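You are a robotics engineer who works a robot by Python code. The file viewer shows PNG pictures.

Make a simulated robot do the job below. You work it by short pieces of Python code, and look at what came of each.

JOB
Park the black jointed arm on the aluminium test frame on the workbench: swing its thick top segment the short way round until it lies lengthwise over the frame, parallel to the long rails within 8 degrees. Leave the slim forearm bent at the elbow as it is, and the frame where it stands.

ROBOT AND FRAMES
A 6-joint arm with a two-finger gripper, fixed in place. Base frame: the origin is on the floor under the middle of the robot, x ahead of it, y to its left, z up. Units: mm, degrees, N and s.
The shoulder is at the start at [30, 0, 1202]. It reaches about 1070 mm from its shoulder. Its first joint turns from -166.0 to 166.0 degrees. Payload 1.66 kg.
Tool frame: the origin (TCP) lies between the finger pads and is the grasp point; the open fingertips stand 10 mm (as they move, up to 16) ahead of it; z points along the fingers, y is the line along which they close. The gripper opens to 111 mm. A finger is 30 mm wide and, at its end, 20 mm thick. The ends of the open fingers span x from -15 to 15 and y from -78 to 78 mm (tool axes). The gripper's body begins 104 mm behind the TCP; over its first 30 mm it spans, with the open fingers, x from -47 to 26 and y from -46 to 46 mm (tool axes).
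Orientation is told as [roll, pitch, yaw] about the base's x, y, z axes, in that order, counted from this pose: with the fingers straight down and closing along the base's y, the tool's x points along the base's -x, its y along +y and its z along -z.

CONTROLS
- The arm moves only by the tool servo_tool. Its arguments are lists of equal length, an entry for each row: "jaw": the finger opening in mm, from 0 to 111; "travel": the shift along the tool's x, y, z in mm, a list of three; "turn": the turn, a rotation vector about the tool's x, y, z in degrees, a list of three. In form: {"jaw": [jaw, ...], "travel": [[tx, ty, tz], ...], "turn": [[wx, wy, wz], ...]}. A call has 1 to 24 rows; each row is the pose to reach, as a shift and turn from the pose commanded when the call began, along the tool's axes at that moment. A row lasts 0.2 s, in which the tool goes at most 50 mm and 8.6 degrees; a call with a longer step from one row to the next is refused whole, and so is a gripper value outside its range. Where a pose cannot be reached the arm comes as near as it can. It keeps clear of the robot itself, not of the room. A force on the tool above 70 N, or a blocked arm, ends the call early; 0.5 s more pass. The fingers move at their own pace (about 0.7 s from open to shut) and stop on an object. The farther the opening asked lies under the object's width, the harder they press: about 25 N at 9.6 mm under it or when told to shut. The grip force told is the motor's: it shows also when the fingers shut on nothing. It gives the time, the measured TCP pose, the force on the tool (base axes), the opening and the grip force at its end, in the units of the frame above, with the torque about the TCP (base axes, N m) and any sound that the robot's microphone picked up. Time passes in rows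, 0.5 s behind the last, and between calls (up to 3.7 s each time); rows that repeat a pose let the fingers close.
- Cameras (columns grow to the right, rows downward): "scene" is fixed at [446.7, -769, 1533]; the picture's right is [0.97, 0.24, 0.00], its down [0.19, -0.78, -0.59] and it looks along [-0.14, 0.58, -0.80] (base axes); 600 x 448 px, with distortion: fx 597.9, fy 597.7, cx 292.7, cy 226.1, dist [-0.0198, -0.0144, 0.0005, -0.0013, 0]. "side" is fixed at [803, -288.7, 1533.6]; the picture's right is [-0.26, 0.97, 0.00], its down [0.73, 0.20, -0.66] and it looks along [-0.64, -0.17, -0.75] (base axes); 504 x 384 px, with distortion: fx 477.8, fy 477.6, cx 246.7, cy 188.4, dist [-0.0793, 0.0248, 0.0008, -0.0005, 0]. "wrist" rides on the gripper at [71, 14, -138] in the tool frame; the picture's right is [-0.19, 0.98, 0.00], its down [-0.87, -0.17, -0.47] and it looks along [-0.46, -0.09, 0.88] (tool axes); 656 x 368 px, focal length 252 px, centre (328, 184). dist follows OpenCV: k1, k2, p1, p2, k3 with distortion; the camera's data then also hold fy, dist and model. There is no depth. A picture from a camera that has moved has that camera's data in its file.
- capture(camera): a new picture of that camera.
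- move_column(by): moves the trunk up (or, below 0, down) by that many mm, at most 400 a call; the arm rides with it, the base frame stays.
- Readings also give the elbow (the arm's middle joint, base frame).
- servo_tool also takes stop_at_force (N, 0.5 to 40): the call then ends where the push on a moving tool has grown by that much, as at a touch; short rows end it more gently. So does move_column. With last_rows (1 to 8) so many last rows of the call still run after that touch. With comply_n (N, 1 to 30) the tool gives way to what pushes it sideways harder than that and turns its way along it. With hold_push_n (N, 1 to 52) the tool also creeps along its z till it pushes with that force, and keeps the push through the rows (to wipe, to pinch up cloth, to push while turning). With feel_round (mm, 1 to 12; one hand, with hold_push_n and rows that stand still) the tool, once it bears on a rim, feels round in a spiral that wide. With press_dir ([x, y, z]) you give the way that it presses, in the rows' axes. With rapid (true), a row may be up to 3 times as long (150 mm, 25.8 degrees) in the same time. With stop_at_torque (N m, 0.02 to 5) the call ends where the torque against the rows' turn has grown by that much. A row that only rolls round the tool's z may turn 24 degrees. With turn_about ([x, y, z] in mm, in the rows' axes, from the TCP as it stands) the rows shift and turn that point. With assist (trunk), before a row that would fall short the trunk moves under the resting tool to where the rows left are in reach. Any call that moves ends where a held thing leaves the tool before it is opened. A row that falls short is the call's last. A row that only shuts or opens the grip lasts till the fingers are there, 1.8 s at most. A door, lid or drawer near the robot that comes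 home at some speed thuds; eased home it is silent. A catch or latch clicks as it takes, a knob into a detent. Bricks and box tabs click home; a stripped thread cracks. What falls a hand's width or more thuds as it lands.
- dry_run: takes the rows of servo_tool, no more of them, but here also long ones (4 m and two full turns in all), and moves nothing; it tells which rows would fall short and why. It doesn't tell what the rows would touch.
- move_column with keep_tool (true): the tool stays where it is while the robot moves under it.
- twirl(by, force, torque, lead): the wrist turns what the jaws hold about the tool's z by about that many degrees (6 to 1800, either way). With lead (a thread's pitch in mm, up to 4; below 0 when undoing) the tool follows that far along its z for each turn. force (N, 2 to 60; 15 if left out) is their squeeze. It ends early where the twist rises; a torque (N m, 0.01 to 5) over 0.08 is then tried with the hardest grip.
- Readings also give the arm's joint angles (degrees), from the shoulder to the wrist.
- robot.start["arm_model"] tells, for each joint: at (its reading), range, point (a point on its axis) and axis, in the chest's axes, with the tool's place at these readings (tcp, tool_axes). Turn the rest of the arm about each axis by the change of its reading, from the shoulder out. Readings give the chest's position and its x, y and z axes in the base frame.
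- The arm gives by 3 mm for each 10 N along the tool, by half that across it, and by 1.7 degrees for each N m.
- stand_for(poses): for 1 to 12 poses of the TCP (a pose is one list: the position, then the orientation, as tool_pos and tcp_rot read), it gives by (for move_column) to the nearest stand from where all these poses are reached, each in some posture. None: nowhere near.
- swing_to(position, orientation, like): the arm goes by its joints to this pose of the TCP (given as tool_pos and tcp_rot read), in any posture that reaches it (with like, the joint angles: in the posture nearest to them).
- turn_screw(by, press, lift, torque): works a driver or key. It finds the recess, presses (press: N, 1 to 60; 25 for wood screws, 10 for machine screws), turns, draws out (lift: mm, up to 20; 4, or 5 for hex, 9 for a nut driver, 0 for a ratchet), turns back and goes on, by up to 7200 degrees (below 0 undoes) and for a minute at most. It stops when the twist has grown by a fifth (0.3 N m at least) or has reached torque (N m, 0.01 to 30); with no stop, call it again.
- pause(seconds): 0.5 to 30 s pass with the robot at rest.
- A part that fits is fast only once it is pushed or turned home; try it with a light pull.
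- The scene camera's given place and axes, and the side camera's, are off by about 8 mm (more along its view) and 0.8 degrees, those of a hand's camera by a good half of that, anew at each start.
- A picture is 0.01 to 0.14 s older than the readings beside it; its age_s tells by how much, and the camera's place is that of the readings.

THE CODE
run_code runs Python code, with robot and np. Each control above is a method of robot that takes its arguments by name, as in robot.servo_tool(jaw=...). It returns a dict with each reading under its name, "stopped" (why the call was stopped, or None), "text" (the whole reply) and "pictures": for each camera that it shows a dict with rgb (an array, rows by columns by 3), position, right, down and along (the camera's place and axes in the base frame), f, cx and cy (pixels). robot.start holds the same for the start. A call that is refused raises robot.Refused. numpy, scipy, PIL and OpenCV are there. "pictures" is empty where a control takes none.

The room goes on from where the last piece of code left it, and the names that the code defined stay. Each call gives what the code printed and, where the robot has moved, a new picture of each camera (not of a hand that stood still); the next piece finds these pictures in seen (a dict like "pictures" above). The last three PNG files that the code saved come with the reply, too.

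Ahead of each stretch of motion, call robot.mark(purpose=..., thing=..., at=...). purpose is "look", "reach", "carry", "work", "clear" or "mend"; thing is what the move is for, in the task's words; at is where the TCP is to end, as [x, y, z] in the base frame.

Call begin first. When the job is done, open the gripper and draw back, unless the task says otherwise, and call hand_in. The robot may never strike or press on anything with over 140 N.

Request:
begin()

```text
The code runs in /workdir/runs/start0.
time: 0.0
tool_pos: [408.4, -261.6, 1130.5]
tcp_rot: [0.0, 0.0, 0.0]
force: [-0.2, -0.2, -0.2]
ft_torque: [-0.01, 0.02, 0.01]
opening: 110.7
finger_force: 0.1
joint angles: [34.5, 10.9, 0.0, 123.3, 0.0, 90.0, -34.5]
elbow: [87.5, -40.3, 1568.6]
trunk travel left (down, up): [-200.0, 390.0]
chest position: [0.4, 0.6, 1201.9]
chest axes: [[1.0, 0.0002, 0.0], [-0.0002, 1.0, 0.0], [0.0, 0.0, 1.0]]
at 0 s; pictures: scene, wrist, side
```

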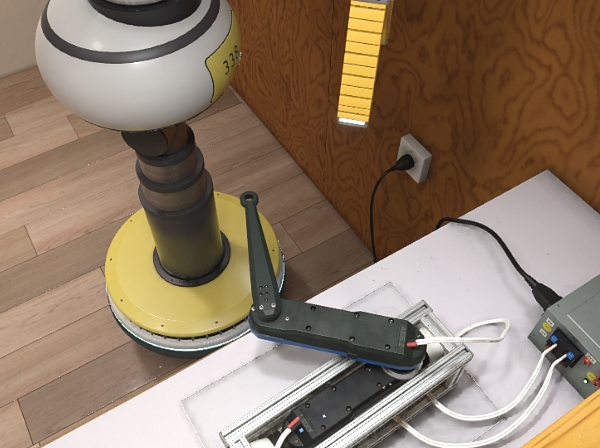

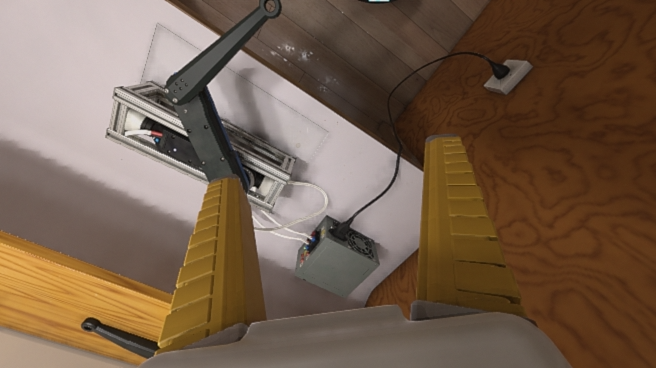

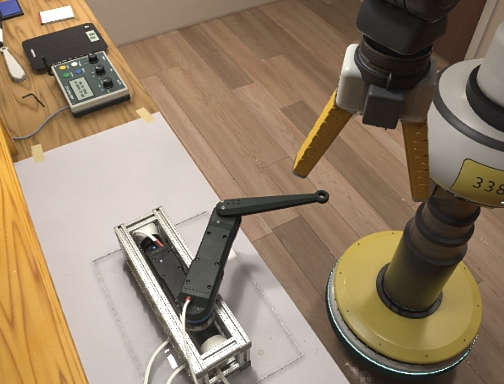

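```python
from PIL import Image
import cv2
print(robot.start.keys())
for k,v in robot.start['pictures'].items():
    print(k,{a:b for a,b in v.items() if a!='rgb'})
print(robot.start['arm_model'])
P0=robot.start['pictures']
def crop(p,box,s,name):
    im=Image.fromarray(p['rgb']).crop(box)
    im=im.resize((im.width*s,im.height*s),Image.BICUBIC); im.save(name)
crop(P0['scene'],(170,170,530,448),4,'a.png')
crop(P0['side'],(80,170,350,384),5,'b.png')
crop(P0['wrist'],(90,0,390,300),4,'c.png')
```

```text
dict_keys(['stopped', 'text', 'time', 'tool_pos', 'tcp_rot', 'force', 'ft_torque', 'opening', 'finger_force', 'joint angles', 'elbow', 'trunk travel left (down, up)', 'chest position', 'chest axes', 'pictures', 'arm_model'])
scene {'position': array([ 446.7, -769. , 1533. ]), 'right': array([0.9715, 0.237 , 0.    ]), 'down': array([ 0.1907, -0.7817, -0.5938]), 'along': array([-0.1407,  0.5769, -0.8046]), 'f': 597.9, 'cx': 292.7, 'cy': 226.1, 'fy': 597.7, 'dist': array([-0.0198, -0.0144,  0.0005, -0.0013,  0.    ]), 'model': 'radial', 'age_s': 0.044}
wrist {'position': array([ 336.9, -245.7, 1269.7]), 'right': array([ 1.891e-01,  9.820e-01, -1.000e-04]), 'down': array([ 0.8666, -0.1668,  0.4703]), 'along': array([ 0.4618, -0.089 , -0.8824]), 'f': 252.2, 'cx': 328.0, 'cy': 184.0, 'age_s': 0.026}
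side {'position': array([ 803. , -288.7, 1533.6]), 'right': array([-0.2594,  0.9658,  0.    ]), 'down': array([ 0.726 ,  0.195 , -0.6594]), 'along': array([-0.6369, -0.171 , -0.7518]), 'f': 477.8, 'cx': 246.7, 'cy': 188.4, 'fy': 477.6, 'dist': array([-0.0793,  0.0248,  0.0008, -0.0005,  0.    ]), 'model': 'radial', 'age_s': 0.029}
{'at': [34.5, 10.89, 0.0, 123.29, -0.01, 90.0, -34.51], 'range': [[-164.0, 164.0], [-52.0, 84.0], [0.0, 0.0], [28.0, 167.0], [-164.0, 164.0], [-115.0, 115.0], [-172.0, 172.0]], 'point': [[30.0, 0.0, -167.5], [30.0, 0.0, 0.0], [47.5, -12.0, 110.3], [88.3, -40.1, 367.7], [326.4, -203.7, 178.0], [408.8, -260.4, 178.0], [408.8, -260.4, 113.0]], 'axis': [[0.0, 0.0, -1.0], [0.0, 0.0, 0.0], [0.0, 0.0, 0.0], [0.0, 0.0, 0.0], [0.8241, -0.5665, 0.0], [0.5665, 0.8241, -0.0001], [0.0, -0.0001, -1.0]], 'slides': [False, False, False, False, False, False, False], 'tcp': [408.8, -260.4, -71.9], 'tool_axes': [[-1.0, -0.0002, 0.0], [-0.0002, 1.0, -0.0001], [0.0, -0.0001, -1.0]]}
at 0 s; pictures: a.png, b.png, c.png
```

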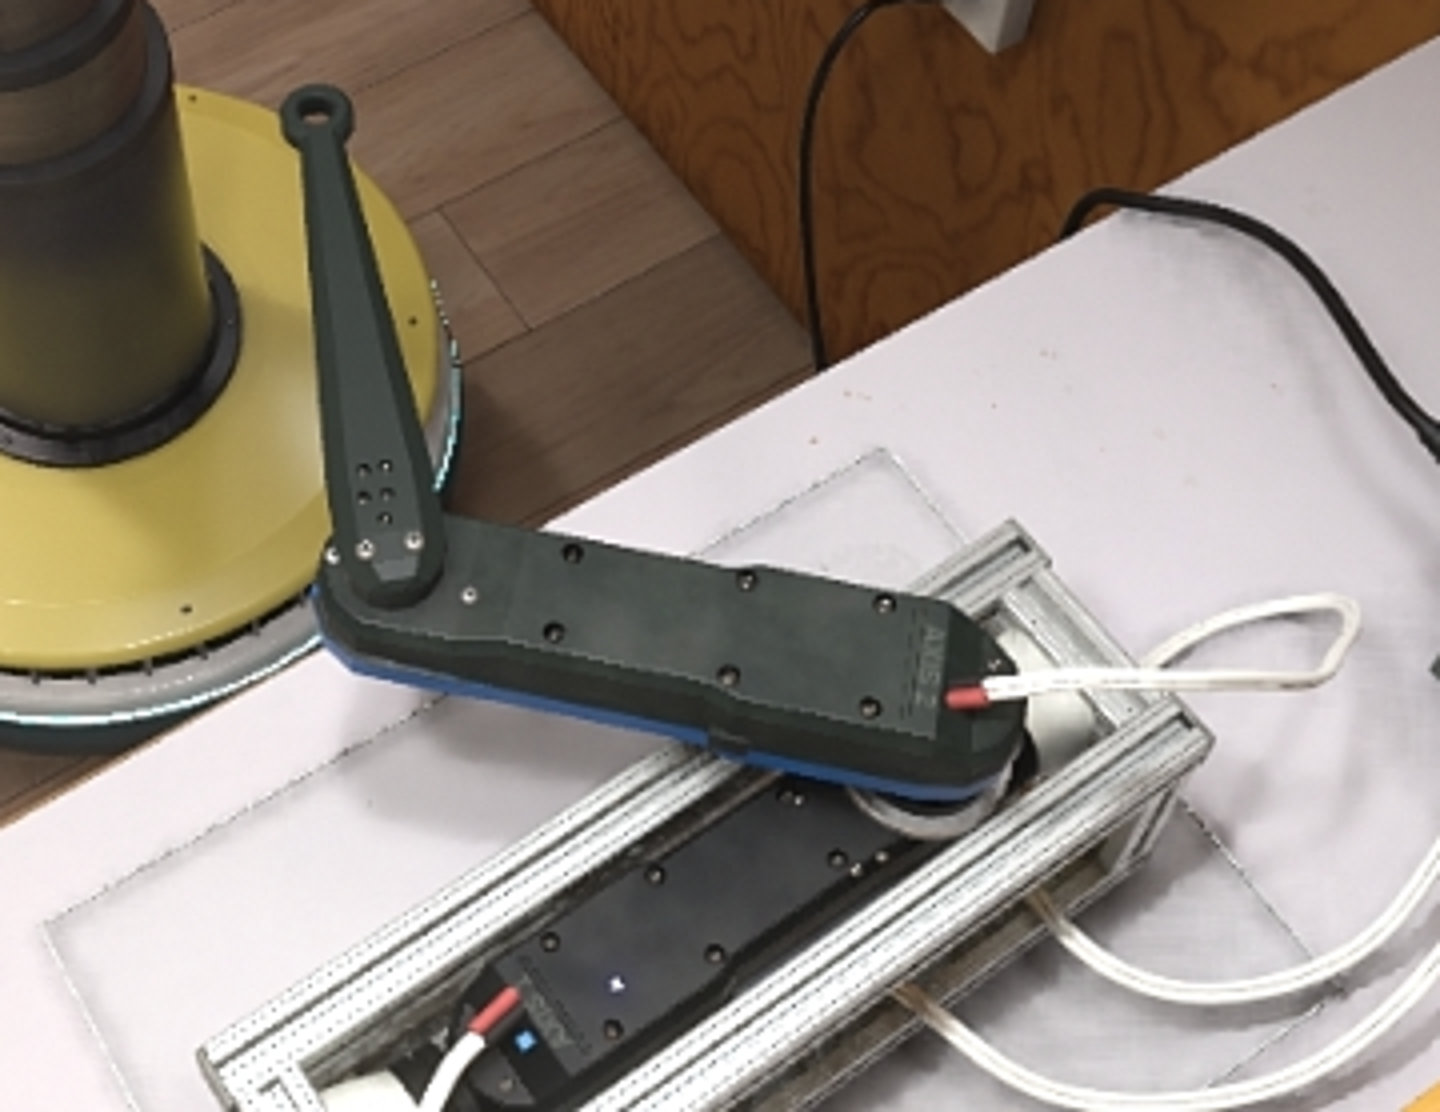

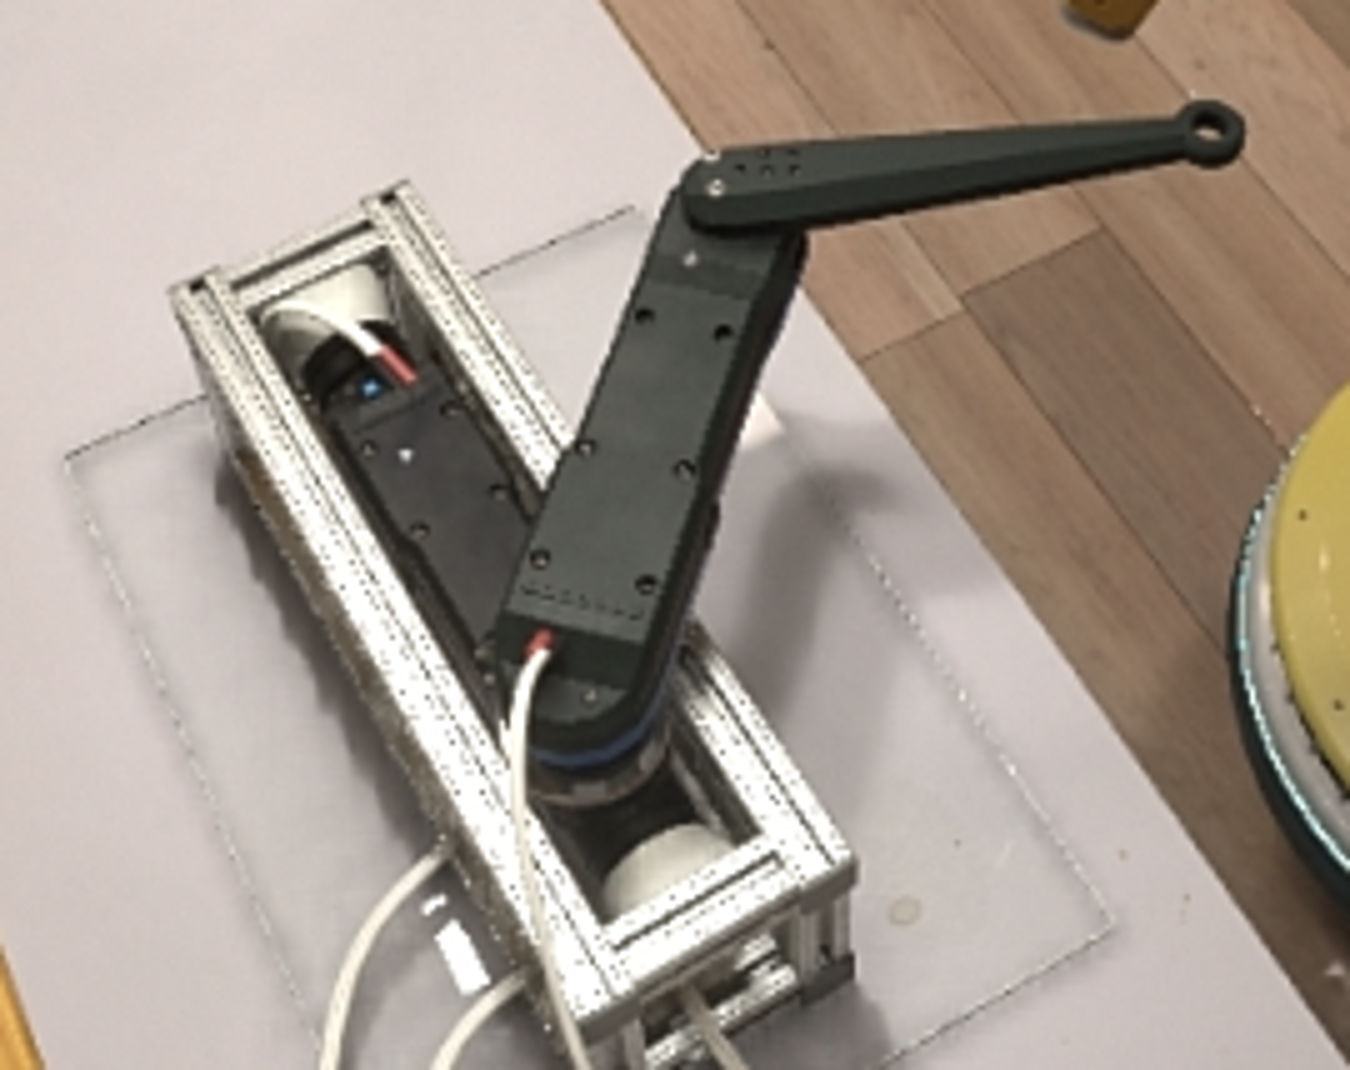

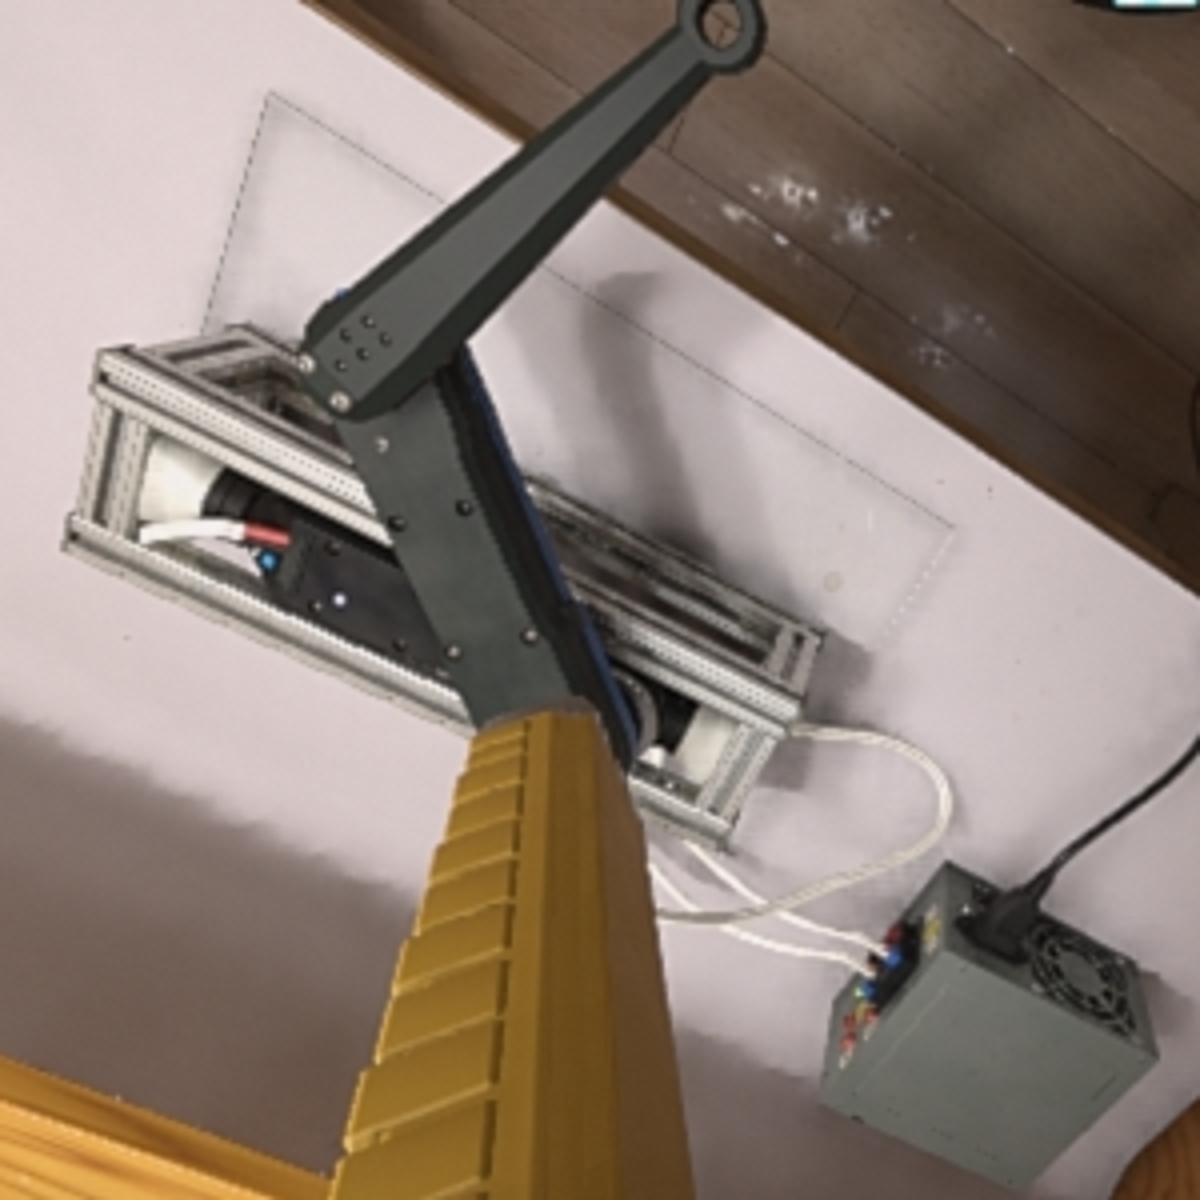

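```python
from scipy.optimize import least_squares
from scipy.spatial.transform import Rotation as Rot
def cam(p):
    R=np.array([p['right'],p['down'],p['along']],float)
    u,s,vt=np.linalg.svd(R);R=u@vt
    K=np.array([[p['f'],0,p['cx']],[0,p.get('fy',p['f']),p['cy']],[0,0,1]])
    return dict(R=R,C=np.array(p['position'],float),K=K,d=np.array(p.get('dist',np.zeros(5)),float))
def proj(c,X):
    X=np.atleast_2d(X).astype(float)
    Xc=(X-c['C'])@c['R'].T
    return cv2.projectPoints(Xc,np.zeros(3),np.zeros(3),c['K'],c['d'])[0].reshape(-1,2)
def ray(c,uv):
    n=cv2.undistortPoints(np.array([[uv]],float),c['K'],c['d']).ravel()
    d=c['R'].T@np.array([n[0],n[1],1]);return d/np.linalg.norm(d)
def onz(c,uv,z):
    d=ray(c,uv);return c['C']+d*(z-c['C'][2])/d[2]
def tri(cs,obs):
    A=np.zeros((3,3));b=np.zeros(3)
    for k,uv in obs.items():
        d=ray(cs[k],uv);M=np.eye(3)-np.outer(d,d);A+=M;b+=M@cs[k]['C']
    return np.linalg.solve(A,b)
cams={k:cam(v) for k,v in P0.items()}
off={'scene':(170,170,4),'side':(80,170,5),'wrist':(90,0,4)}
def px(k,p):
    x,y,s=off[k];return (x+(p[0]+.5)/s-.5,y+(p[1]+.5)/s-.5)
F={'ring':((316,108),(1211,120),(720,20)),
'A':((572,553),(724,331),(464,508)),'B':((553,632),(644,316),(397,523)),
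'C':((746,579),(685,468),(530,635)),'D':((728,675),(586,447),(454,652)),
'E':((884,603),(646,584),None),'F':((869,708),(540,558),None),
'G':((469,596),(690,259),(381,443)),
'w1':((365,548),(711,155),(306,363)),'w2':((414,540),(715,187),(339,401)),
'led':((616,985),(405,454),(339,600)),'blue':((526,1042),(372,388),(267,561)),
'c1':((1012,520),(855,862),(800,715)),'c2':((1213,738),(583,1020),(728,845)),'c3':((200,1050),(405,182),(100,352)),'c4':(None,(170,290),(65,545)),
'p1':((882,450),(1113,926),(953,526)),'p2':((45,920),(634,208),(271,92)),
'piv':((995,665),(591,695),None),
}
OBS={n:{k:px(k,p) for k,p in zip(('scene','side','wrist'),v) if p} for n,v in F.items()}
for n,o in OBS.items():
    X=tri(cams,o);print(n,X.round(1),{k:(proj(cams[k],X)[0]-uv).round(1).tolist() for k,uv in o.items()})
```

```text
ring [ 276.9 -302.5  932.3] {'scene': [2.2, -1.6], 'side': [-0.7, 2.0], 'wrist': [-3.1, -5.1]}
A [ 392.5 -435.4  920.7] {'scene': [2.9, -2.0], 'side': [-0.2, 2.1], 'wrist': [-4.0, -3.3]}
B [ 393.1 -461.3  920.1] {'scene': [3.1, -1.8], 'side': [-0.0, 2.1], 'wrist': [-4.3, -3.3]}
C [ 442.8 -431.6  920. ] {'scene': [2.7, -1.9], 'side': [0.4, 2.0], 'wrist': [-3.7, -2.5]}
D [ 443.6 -462.6  919.9] {'scene': [3.0, -1.8], 'side': [0.4, 2.1], 'wrist': [-4.0, -2.6]}
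E [ 480.  -432.6  919.2] {'scene': [-0.1, -0.1], 'side': [-0.1, 0.0]}
F [ 480.2 -465.5  919.1] {'scene': [-0.3, -0.4], 'side': [-0.3, 0.2]}
G [ 366.6 -455.   918.3] {'scene': [2.8, -1.8], 'side': [-0.3, 2.1], 'wrist': [-4.1, -3.4]}
w1 [ 337.1 -456.4  936. ] {'scene': [3.2, -1.6], 'side': [-0.5, 2.0], 'wrist': [-4.6, -4.3]}
w2 [ 349.9 -451.1  936.8] {'scene': [3.0, -1.6], 'side': [-0.4, 2.0], 'wrist': [-4.3, -3.9]}
led [ 429.4 -536.   862.9] {'scene': [2.9, -2.2], 'side': [-0.0, 2.5], 'wrist': [-4.2, -2.6]}
blue [ 407.9 -557.4  862.5] {'scene': [2.6, -2.5], 'side': [-0.5, 2.5], 'wrist': [-4.1, -2.7]}
c1 [ 522.4 -357.   859. ] {'scene': [2.8, -1.7], 'side': [0.7, 1.2], 'wrist': [-2.5, -2.0]}
c2 [ 588.9 -416.1  854.6] {'scene': [0.8, -2.2], 'side': [2.8, 3.6], 'wrist': [-4.3, -0.8]}
c3 [ 319.7 -581.   859.7] {'scene': [2.5, -1.9], 'side': [-0.4, 2.5], 'wrist': [-5.1, -3.4]}
c4 [ 389.3 -635.9  865.6] {'side': [1.8, 2.5], 'wrist': [-4.4, -0.2]}
p1 [ 480.1 -278.   758. ] {'scene': [1.0, -1.2], 'side': [1.0, 1.3], 'wrist': [-2.1, -1.0]}
p2 [ 237.5 -526.4  763.2] {'scene': [1.4, -1.3], 'side': [-0.1, 2.1], 'wrist': [-3.7, -2.9]}
piv [ 513.8 -439.1  909.7] {'scene': [-0.4, -0.4], 'side': [-0.3, 0.3]}
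at 0 s; pictures: none, as the robot has not moved
```

```python
names=[n for n in OBS if n not in('c2','c4')]
keys=['scene','side','wrist']
sig={'scene':(5,.5),'side':(5,.5),'wrist':(3,.3)}
def adj(c,v):
    return dict(R=c['R']@Rot.from_rotvec(np.radians(v[3:])).as_matrix().T,C=c['C']+v[:3],K=c['K'],d=c['d'])
def res(x):
    cs={k:adj(cams[k],x[6*i:6*i+6]) for i,k in enumerate(keys)}
    X=dict(zip(names,x[18:].reshape(-1,3)));r=[]
    for i,k in enumerate(keys):
        r+=list(x[6*i:6*i+3]/sig[k][0])+list(x[6*i+3:6*i+6]/sig[k][1])
    for n in names:
        s=1.2 if n[0] in 'cp' and n!='piv' else .35
        for k,uv in OBS[n].items(): r+=list((proj(cs[k],X[n])[0]-uv)/s)
    z=np.array([X[n][2] for n in 'ABCDEF']);r+=list((z-z.mean())/.5)
    r+=[(X['c1'][2]-X['c3'][2])/2,(X['p1'][2]-X['p2'][2])/2]
    return np.array(r)
x0=np.r_[np.zeros(18),np.concatenate([tri(cams,OBS[n]) for n in names])]
s=least_squares(res,x0)
print(s.cost,s.x[:18].reshape(3,6).round(2))
CS={k:adj(cams[k],s.x[6*i:6*i+6]) for i,k in enumerate(keys)}
X=dict(zip(names,s.x[18:].reshape(-1,3)))
for n in names: print(n,X[n].round(1),{k:(proj(CS[k],X[n])[0]-uv).round(1).tolist() for k,uv in OBS[n].items()})
def ortho(c,rgb,z,box=(230,650,-680,-260),s=2.5):
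    xs=np.arange(box[0],box[1],1/s);ys=np.arange(box[3],box[2],-1/s)
    gx,gy=np.meshgrid(xs,ys);Pn=np.c_[gx.ravel(),gy.ravel(),np.full(gx.size,z)]
    Xc=(Pn-c['C'])@c['R'].T;a=Xc[:,0]/Xc[:,2];b=Xc[:,1]/Xc[:,2];r2=a*a+b*b;d=c['d']
    f=1+d[0]*r2+d[1]*r2*r2
    u=(a*f+2*d[2]*a*b+d[3]*(r2+2*a*a))*c['K'][0,0]+c['K'][0,2];v=(b*f+d[2]*(r2+2*b*b)+2*d[3]*a*b)*c['K'][1,1]+c['K'][1,2]
    im=cv2.remap(rgb,u.reshape(gx.shape).astype('f4'),v.reshape(gx.shape).astype('f4'),cv2.INTER_CUBIC)
    im=(255*(im/255.)**.7).astype('u1')
    for x in range(int(np.ceil(box[0]/50)*50),box[1],50):
        cv2.line(im,(int((x-box[0])*s),0),(int((x-box[0])*s),im.shape[0]),(0,200,255),1);cv2.putText(im,str(x),(int((x-box[0])*s)+2,12),0,.45,(255,0,0),1)
    for y in range(int(np.ceil(box[2]/50)*50),box[3],50):
        cv2.line(im,(0,int((box[3]-y)*s)),(im.shape[1],int((box[3]-y)*s)),(0,200,255),1);cv2.putText(im,str(y),(2,int((box[3]-y)*s)-2),0,.45,(255,0,0),1)
    return im
zt=np.mean([X[n][2] for n in 'ABCDEF'])
Image.fromarray(ortho(CS['scene'],P0['scene']['rgb'],zt+1)).save('a.png')
Image.fromarray(ortho(CS['side'],P0['side']['rgb'],zt+1)).save('b.png')
Image.fromarray(ortho(CS['side'],P0['side']['rgb'],X['c1'][2])).save('c.png')
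```

```text
10.028898161153501 [[ 6.49  0.84 -0.72  0.23  0.12 -0.08]
 [-0.2   2.46  0.13  0.16 -0.38  0.41]
 [-2.27 -1.19  0.21 -0.07 -0.17 -0.41]]
ring [ 280.4 -301.6  933.3] {'scene': [-0.1, -0.1], 'side': [-0.1, 0.2], 'wrist': [-0.0, 0.0]}
A [ 395.4 -434.5  919.9] {'scene': [-0.0, -0.0], 'side': [-0.1, 0.2], 'wrist': [0.0, -0.2]}
B [ 395.8 -460.4  919.6] {'scene': [0.2, 0.0], 'side': [0.1, -0.0], 'wrist': [-0.1, -0.1]}
C [ 445.7 -430.9  919.6] {'scene': [-0.2, 0.0], 'side': [0.1, 0.0], 'wrist': [0.0, 0.2]}
D [ 446.4 -461.9  919.5] {'scene': [0.1, 0.0], 'side': [0.2, -0.1], 'wrist': [-0.1, 0.1]}
E [ 485.9 -429.6  919.7] {'scene': [0.1, 0.2], 'side': [0.3, -0.2]}
F [ 486.3 -462.6  919.6] {'scene': [0.0, -0.0], 'side': [-0.0, -0.1]}
G [ 369.4 -454.   917.9] {'scene': [-0.1, -0.0], 'side': [-0.1, -0.1], 'wrist': [0.1, 0.1]}
w1 [ 339.9 -455.3  935.7] {'scene': [0.2, 0.1], 'side': [0.0, -0.1], 'wrist': [-0.0, -0.1]}
w2 [ 352.7 -450.1  936.5] {'scene': [0.0, 0.1], 'side': [-0.0, -0.2], 'wrist': [0.1, -0.0]}
led [ 432.2 -535.2  861.8] {'scene': [0.1, -0.0], 'side': [0.0, 0.1], 'wrist': [-0.2, -0.1]}
blue [ 410.7 -556.6  861.3] {'scene': [-0.2, -0.2], 'side': [-0.3, 0.1], 'wrist': [0.1, 0.0]}
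c1 [ 525.5 -356.3  858.5] {'scene': [0.4, 0.2], 'side': [-0.1, -0.5], 'wrist': [0.4, -0.3]}
c3 [ 322.4 -579.6  858.5] {'scene': [-0.2, 0.1], 'side': [0.3, 0.2], 'wrist': [-0.1, 0.3]}
p1 [ 483.9 -277.4  760.5] {'scene': [-0.3, -0.1], 'side': [0.3, -0.5], 'wrist': [-0.0, 1.2]}
p2 [ 240.2 -524.5  761.4] {'scene': [-0.7, 0.6], 'side': [1.0, 0.1], 'wrist': [0.4, 0.6]}
piv [ 519.8 -436.2  910.2] {'scene': [-0.1, -0.1], 'side': [-0.2, 0.1]}
at 0 s; pictures: a.png, b.png, c.png
```

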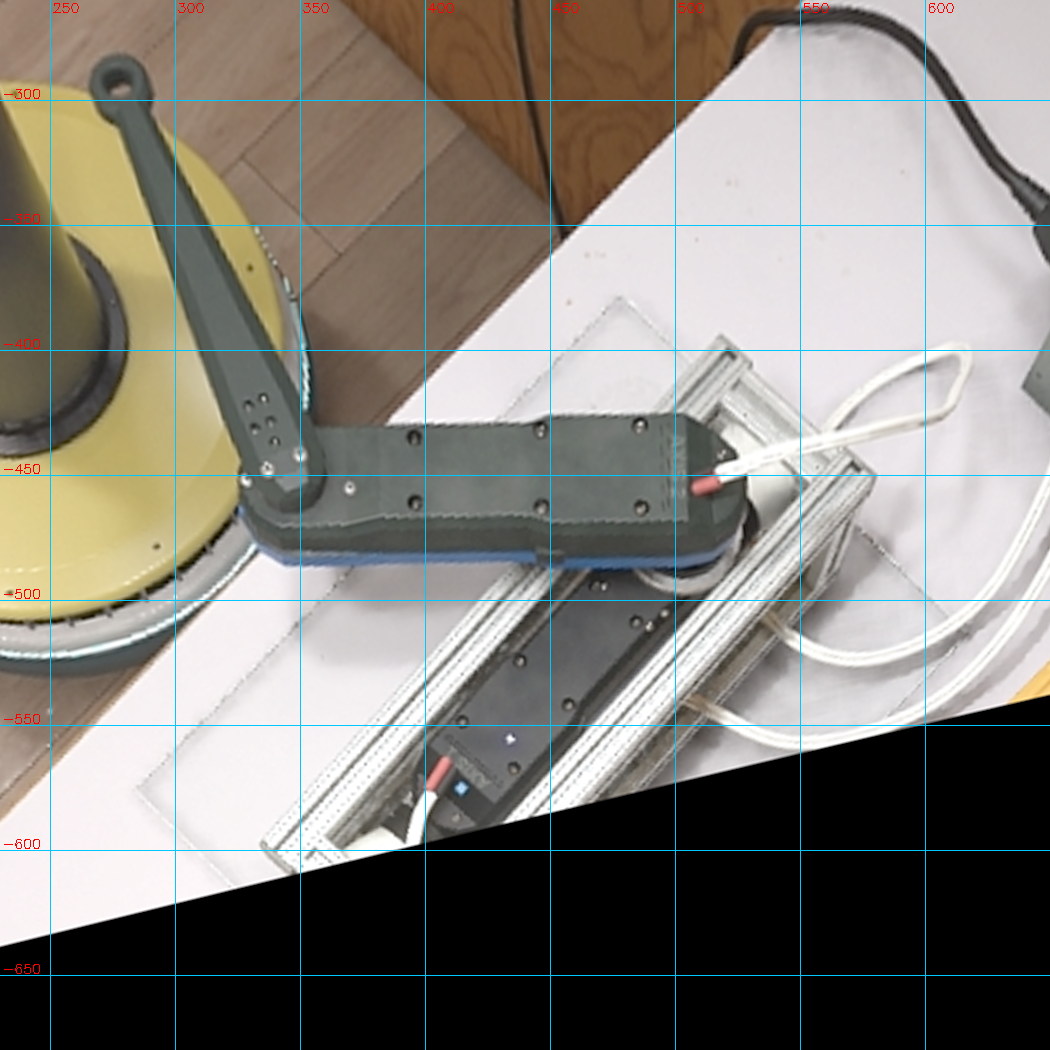

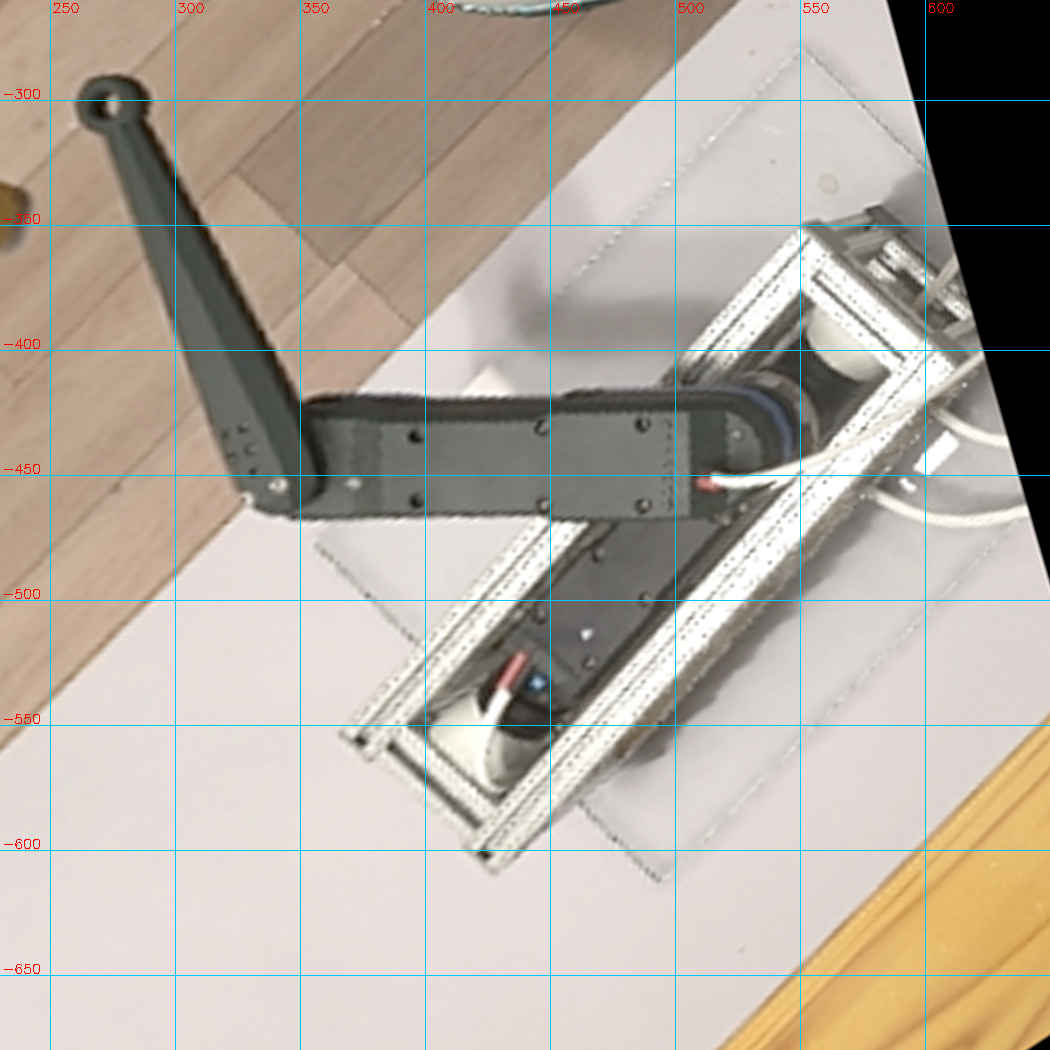

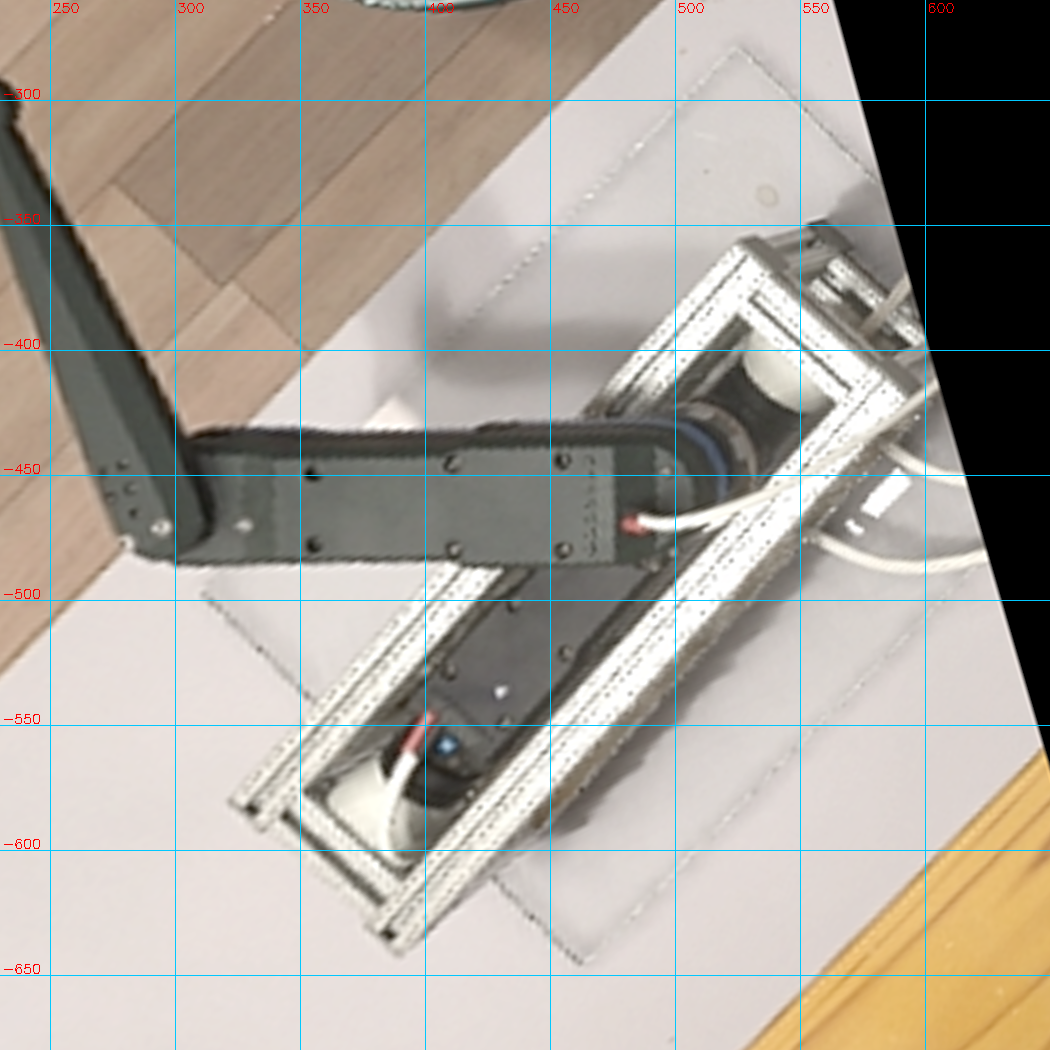

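```python
R0=np.diag([-1.,1,-1])
def Rof(rpy): return Rot.from_euler('xyz',rpy,degrees=True).as_matrix()@R0
cur=dict(p=np.array(robot.start['tool_pos'],float),R=Rof(robot.start['tcp_rot']))
def rows(poses,jaws):
    tr=[(cur['R'].T@(np.array(p)-cur['p'])).tolist() for p,R in poses]
    tu=[np.degrees(Rot.from_matrix(cur['R'].T@R).as_rotvec()).tolist() for p,R in poses]
    return dict(jaw=[float(j) for j in jaws],travel=tr,turn=tu)
def go(poses,jaws,**kw):
    r=robot.servo_tool(**rows(poses,jaws),**kw)
    if r['stopped']: cur['p']=np.array(r['tool_pos'],float);cur['R']=Rof(r['tcp_rot'])
    else: cur['p']=np.array(poses[-1][0],float);cur['R']=poses[-1][1]
    print(r['text']);return r
piv=np.array([505.5,-446.,0])
def arc(a,r=92,z=904): 
    t=np.radians(180+a);return (np.array([piv[0]+r*np.cos(t),piv[1]+r*np.sin(t),z]),Rof([0,0,a]))
ps=[arc(.8,z=975),arc(.8)]+[arc(a) for a in np.linspace(8,47.7,6)]+[arc(47.7,z=1050)]
print(robot.dry_run(**rows(ps,[75]*len(ps)))['text'])
# shelf edge
for z in (760,850,900,950,1000,1050,1100):
    print(z,[onz(CS['scene'],u,z)[:2].round() for u in ((515,446),(598,399))],[onz(CS['side'],u,z)[:2].round() for u in ((14,163),(88,380))],[onz(CS['wrist'],u,z)[:2].round() for u in ((2,231),(170,295))])
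Image.fromarray(ortho(CS['side'],P0['side']['rgb'],905,(450,570,-500,-390),8)).save('a.png')
Image.fromarray(ortho(CS['scene'],P0['scene']['rgb'],905,(450,570,-510,-400),8)).save('b.png')
```

```text
every row is in reach
760 [array([ 674., -482.]), array([ 781., -393.])] [array([ 225., -997.]), array([ 620., -601.])] [array([  574., -1144.]), array([ 882., -841.])]
850 [array([ 648., -515.]), array([ 743., -437.])] [array([ 293., -914.]), array([ 641., -565.])] [array([ 532., -986.]), array([ 785., -736.])]
900 [array([ 634., -534.]), array([ 722., -461.])] [array([ 330., -868.]), array([ 653., -544.])] [array([ 508., -898.]), array([ 731., -678.])]
950 [array([ 620., -552.]), array([ 701., -485.])] [array([ 367., -822.]), array([ 665., -524.])] [array([ 485., -810.]), array([ 678., -620.])]
1000 [array([ 605., -571.]), array([ 679., -510.])] [array([ 405., -776.]), array([ 676., -504.])] [array([ 461., -722.]), array([ 624., -561.])]
1050 [array([ 591., -589.]), array([ 658., -534.])] [array([ 442., -730.]), array([ 688., -483.])] [array([ 438., -634.]), array([ 571., -503.])]
1100 [array([ 577., -608.]), array([ 637., -558.])] [array([ 479., -684.]), array([ 700., -463.])] [array([ 414., -546.]), array([ 517., -445.])]
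at 0 s; pictures: scene, wrist, side, a.png, b.png
```

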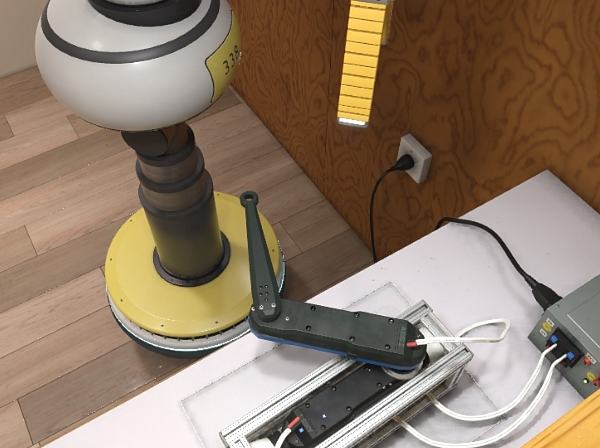

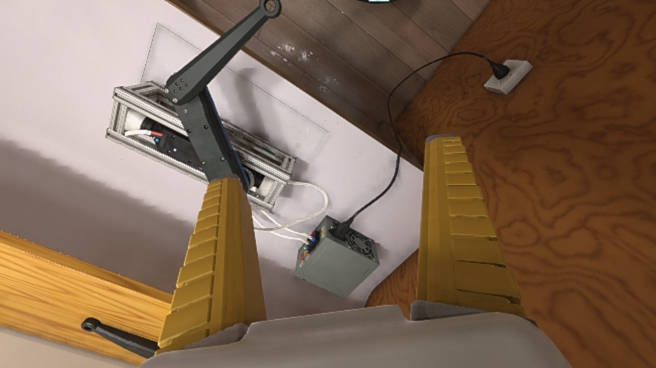

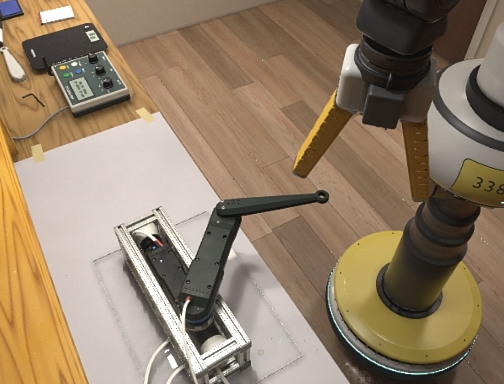

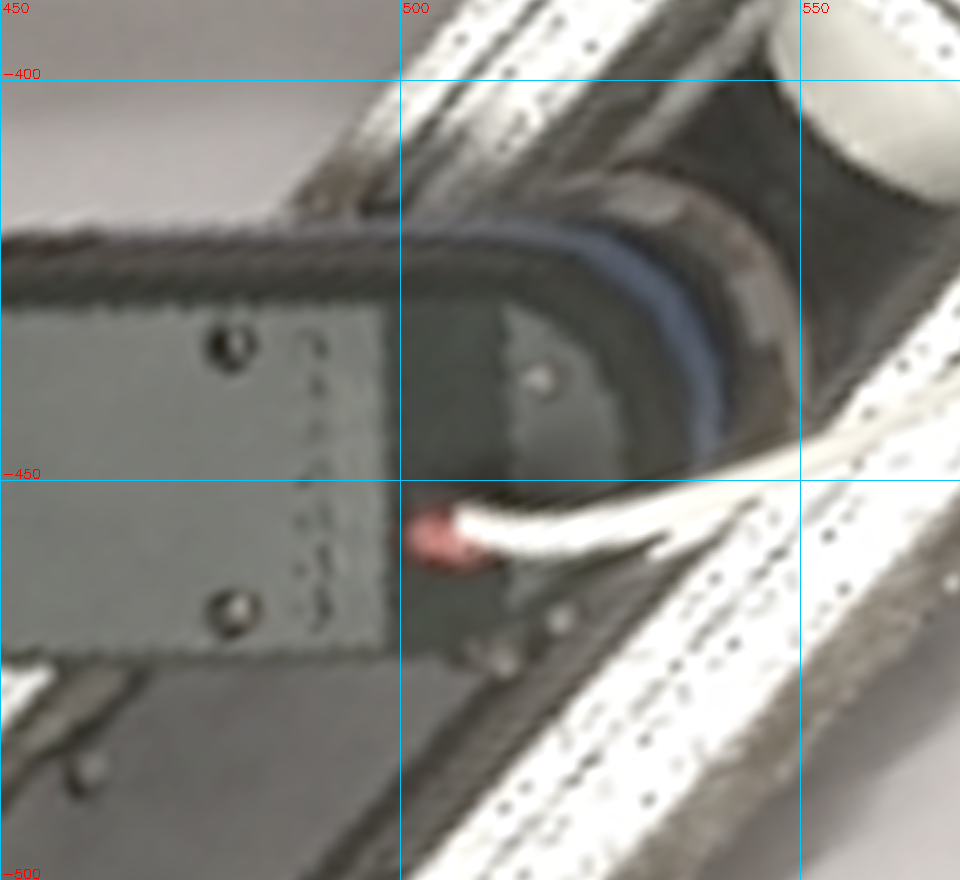

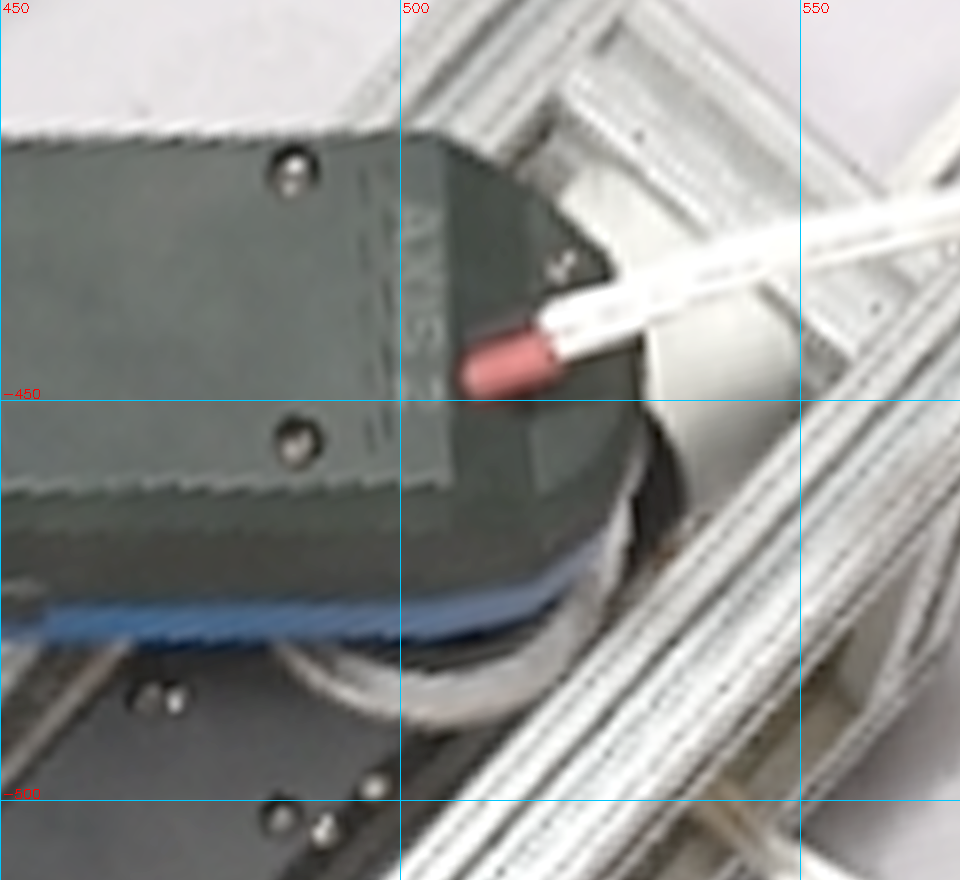

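```python
piv=np.array([507.5,-446.,0])
def smooth(n): t=np.arange(1,n+1)/n; return t*t*(3-2*t)
p0=cur['p'].copy();p1,R1=arc(.8,z=965)
pm=np.array([p1[0],p1[1],1060])
ps=[((1-t)**2*p0+2*t*(1-t)*pm+t*t*p1,Rof([0,0,.8*t])) for t in smooth(10)]
robot.mark(purpose='reach',thing='thick top segment of the black jointed arm',at=arc(.8)[0].tolist())
r1=go(ps,np.linspace(107,76,10))
```

```text
time: 2.4
tool_pos: [415.0, -446.9, 966.7]
tcp_rot: [0.2, -0.1, 0.5]
force: [0.8, -0.2, 0.0]
ft_torque: [0.02, 0.0, -0.03]
opening: 76.8
finger_force: 1.2
joint angles: [49.3, 43.9, 0.0, 138.1, 0.2, 90.1, -49.8]
elbow: [198.3, -197.6, 1471.4]
joints allow a turn about the tool's z of: [220.0, -120.0]
trunk travel left (down, up): [-200.0, 390.0]
chest position: [0.4, 0.6, 1201.9]
chest axes: [[1.0, 0.0, 0.0], [0.0, 1.0, 0.0], [0.0, 0.0, 1.0]]
at 2 s; pictures: scene, wrist, side
```

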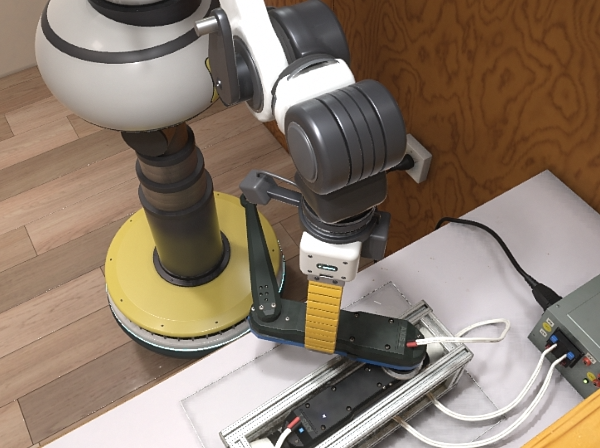

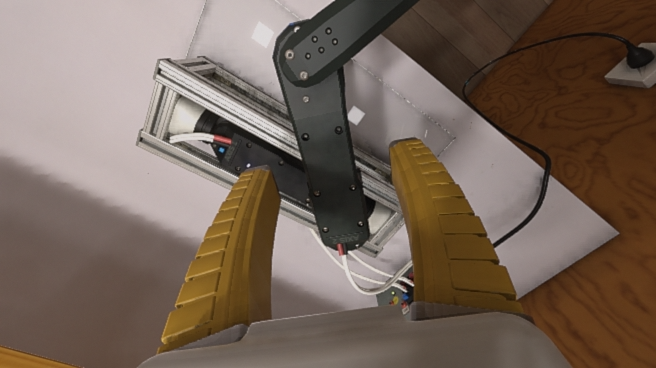

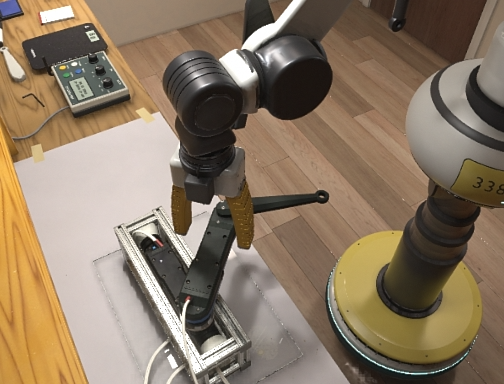

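```python
P1=dict(seen)
cw=cam(P1['wrist'])
for n in ['A','B','C','D','E','F','G','w1','w2','blue','c3']: print(n,proj(cw,X[n]).round(1))
Rt=Rof(r1['tcp_rot']);pt=np.array(r1['tool_pos'])
tips=np.array([pt+Rt@np.array([sx*15,sy*38.4,13]) for sx in(-1,1) for sy in (-1,1)])
def markcrop(p,c,pts,box,s,name):
    im=Image.fromarray(p['rgb']).crop(box);im=np.array(im.resize((im.width*s,im.height*s),Image.BICUBIC))
    im=(255*(im/255.)**.7).astype('u1')
    for u,v in proj(c,pts): cv2.circle(im,(int((u-box[0]+.5)*s),int((v-box[1]+.5)*s)),3,(255,0,0),-1)
    Image.fromarray(im).save(name)
allp=np.vstack([tips]+[X[n] for n in ['A','B','C','D','E','F','G','w1','w2','blue','c3']])
markcrop(P1['wrist'],cw,allp,(200,10,450,270),5,'a.png')
markcrop(P1['side'],CS['side'],allp,(150,170,280,300),8,'b.png')
markcrop(P1['scene'],CS['scene'],allp,(270,260,400,380),8,'c.png')
```

```text
A [[337.6 126.5]]
B [[303.4 133.2]]
C [[351.8 184.9]]
D [[315.3 191.4]]
E [[359.4 223.3]]
F [[323.5 228.9]]
G [[303.9  94.5]]
w1 [[287.9  47.7]]
w2 [[301.7  69.6]]
blue [[218.1 147.3]]
c3 [[154.6  54.9]]
at 2 s; pictures: a.png, b.png, c.png
```

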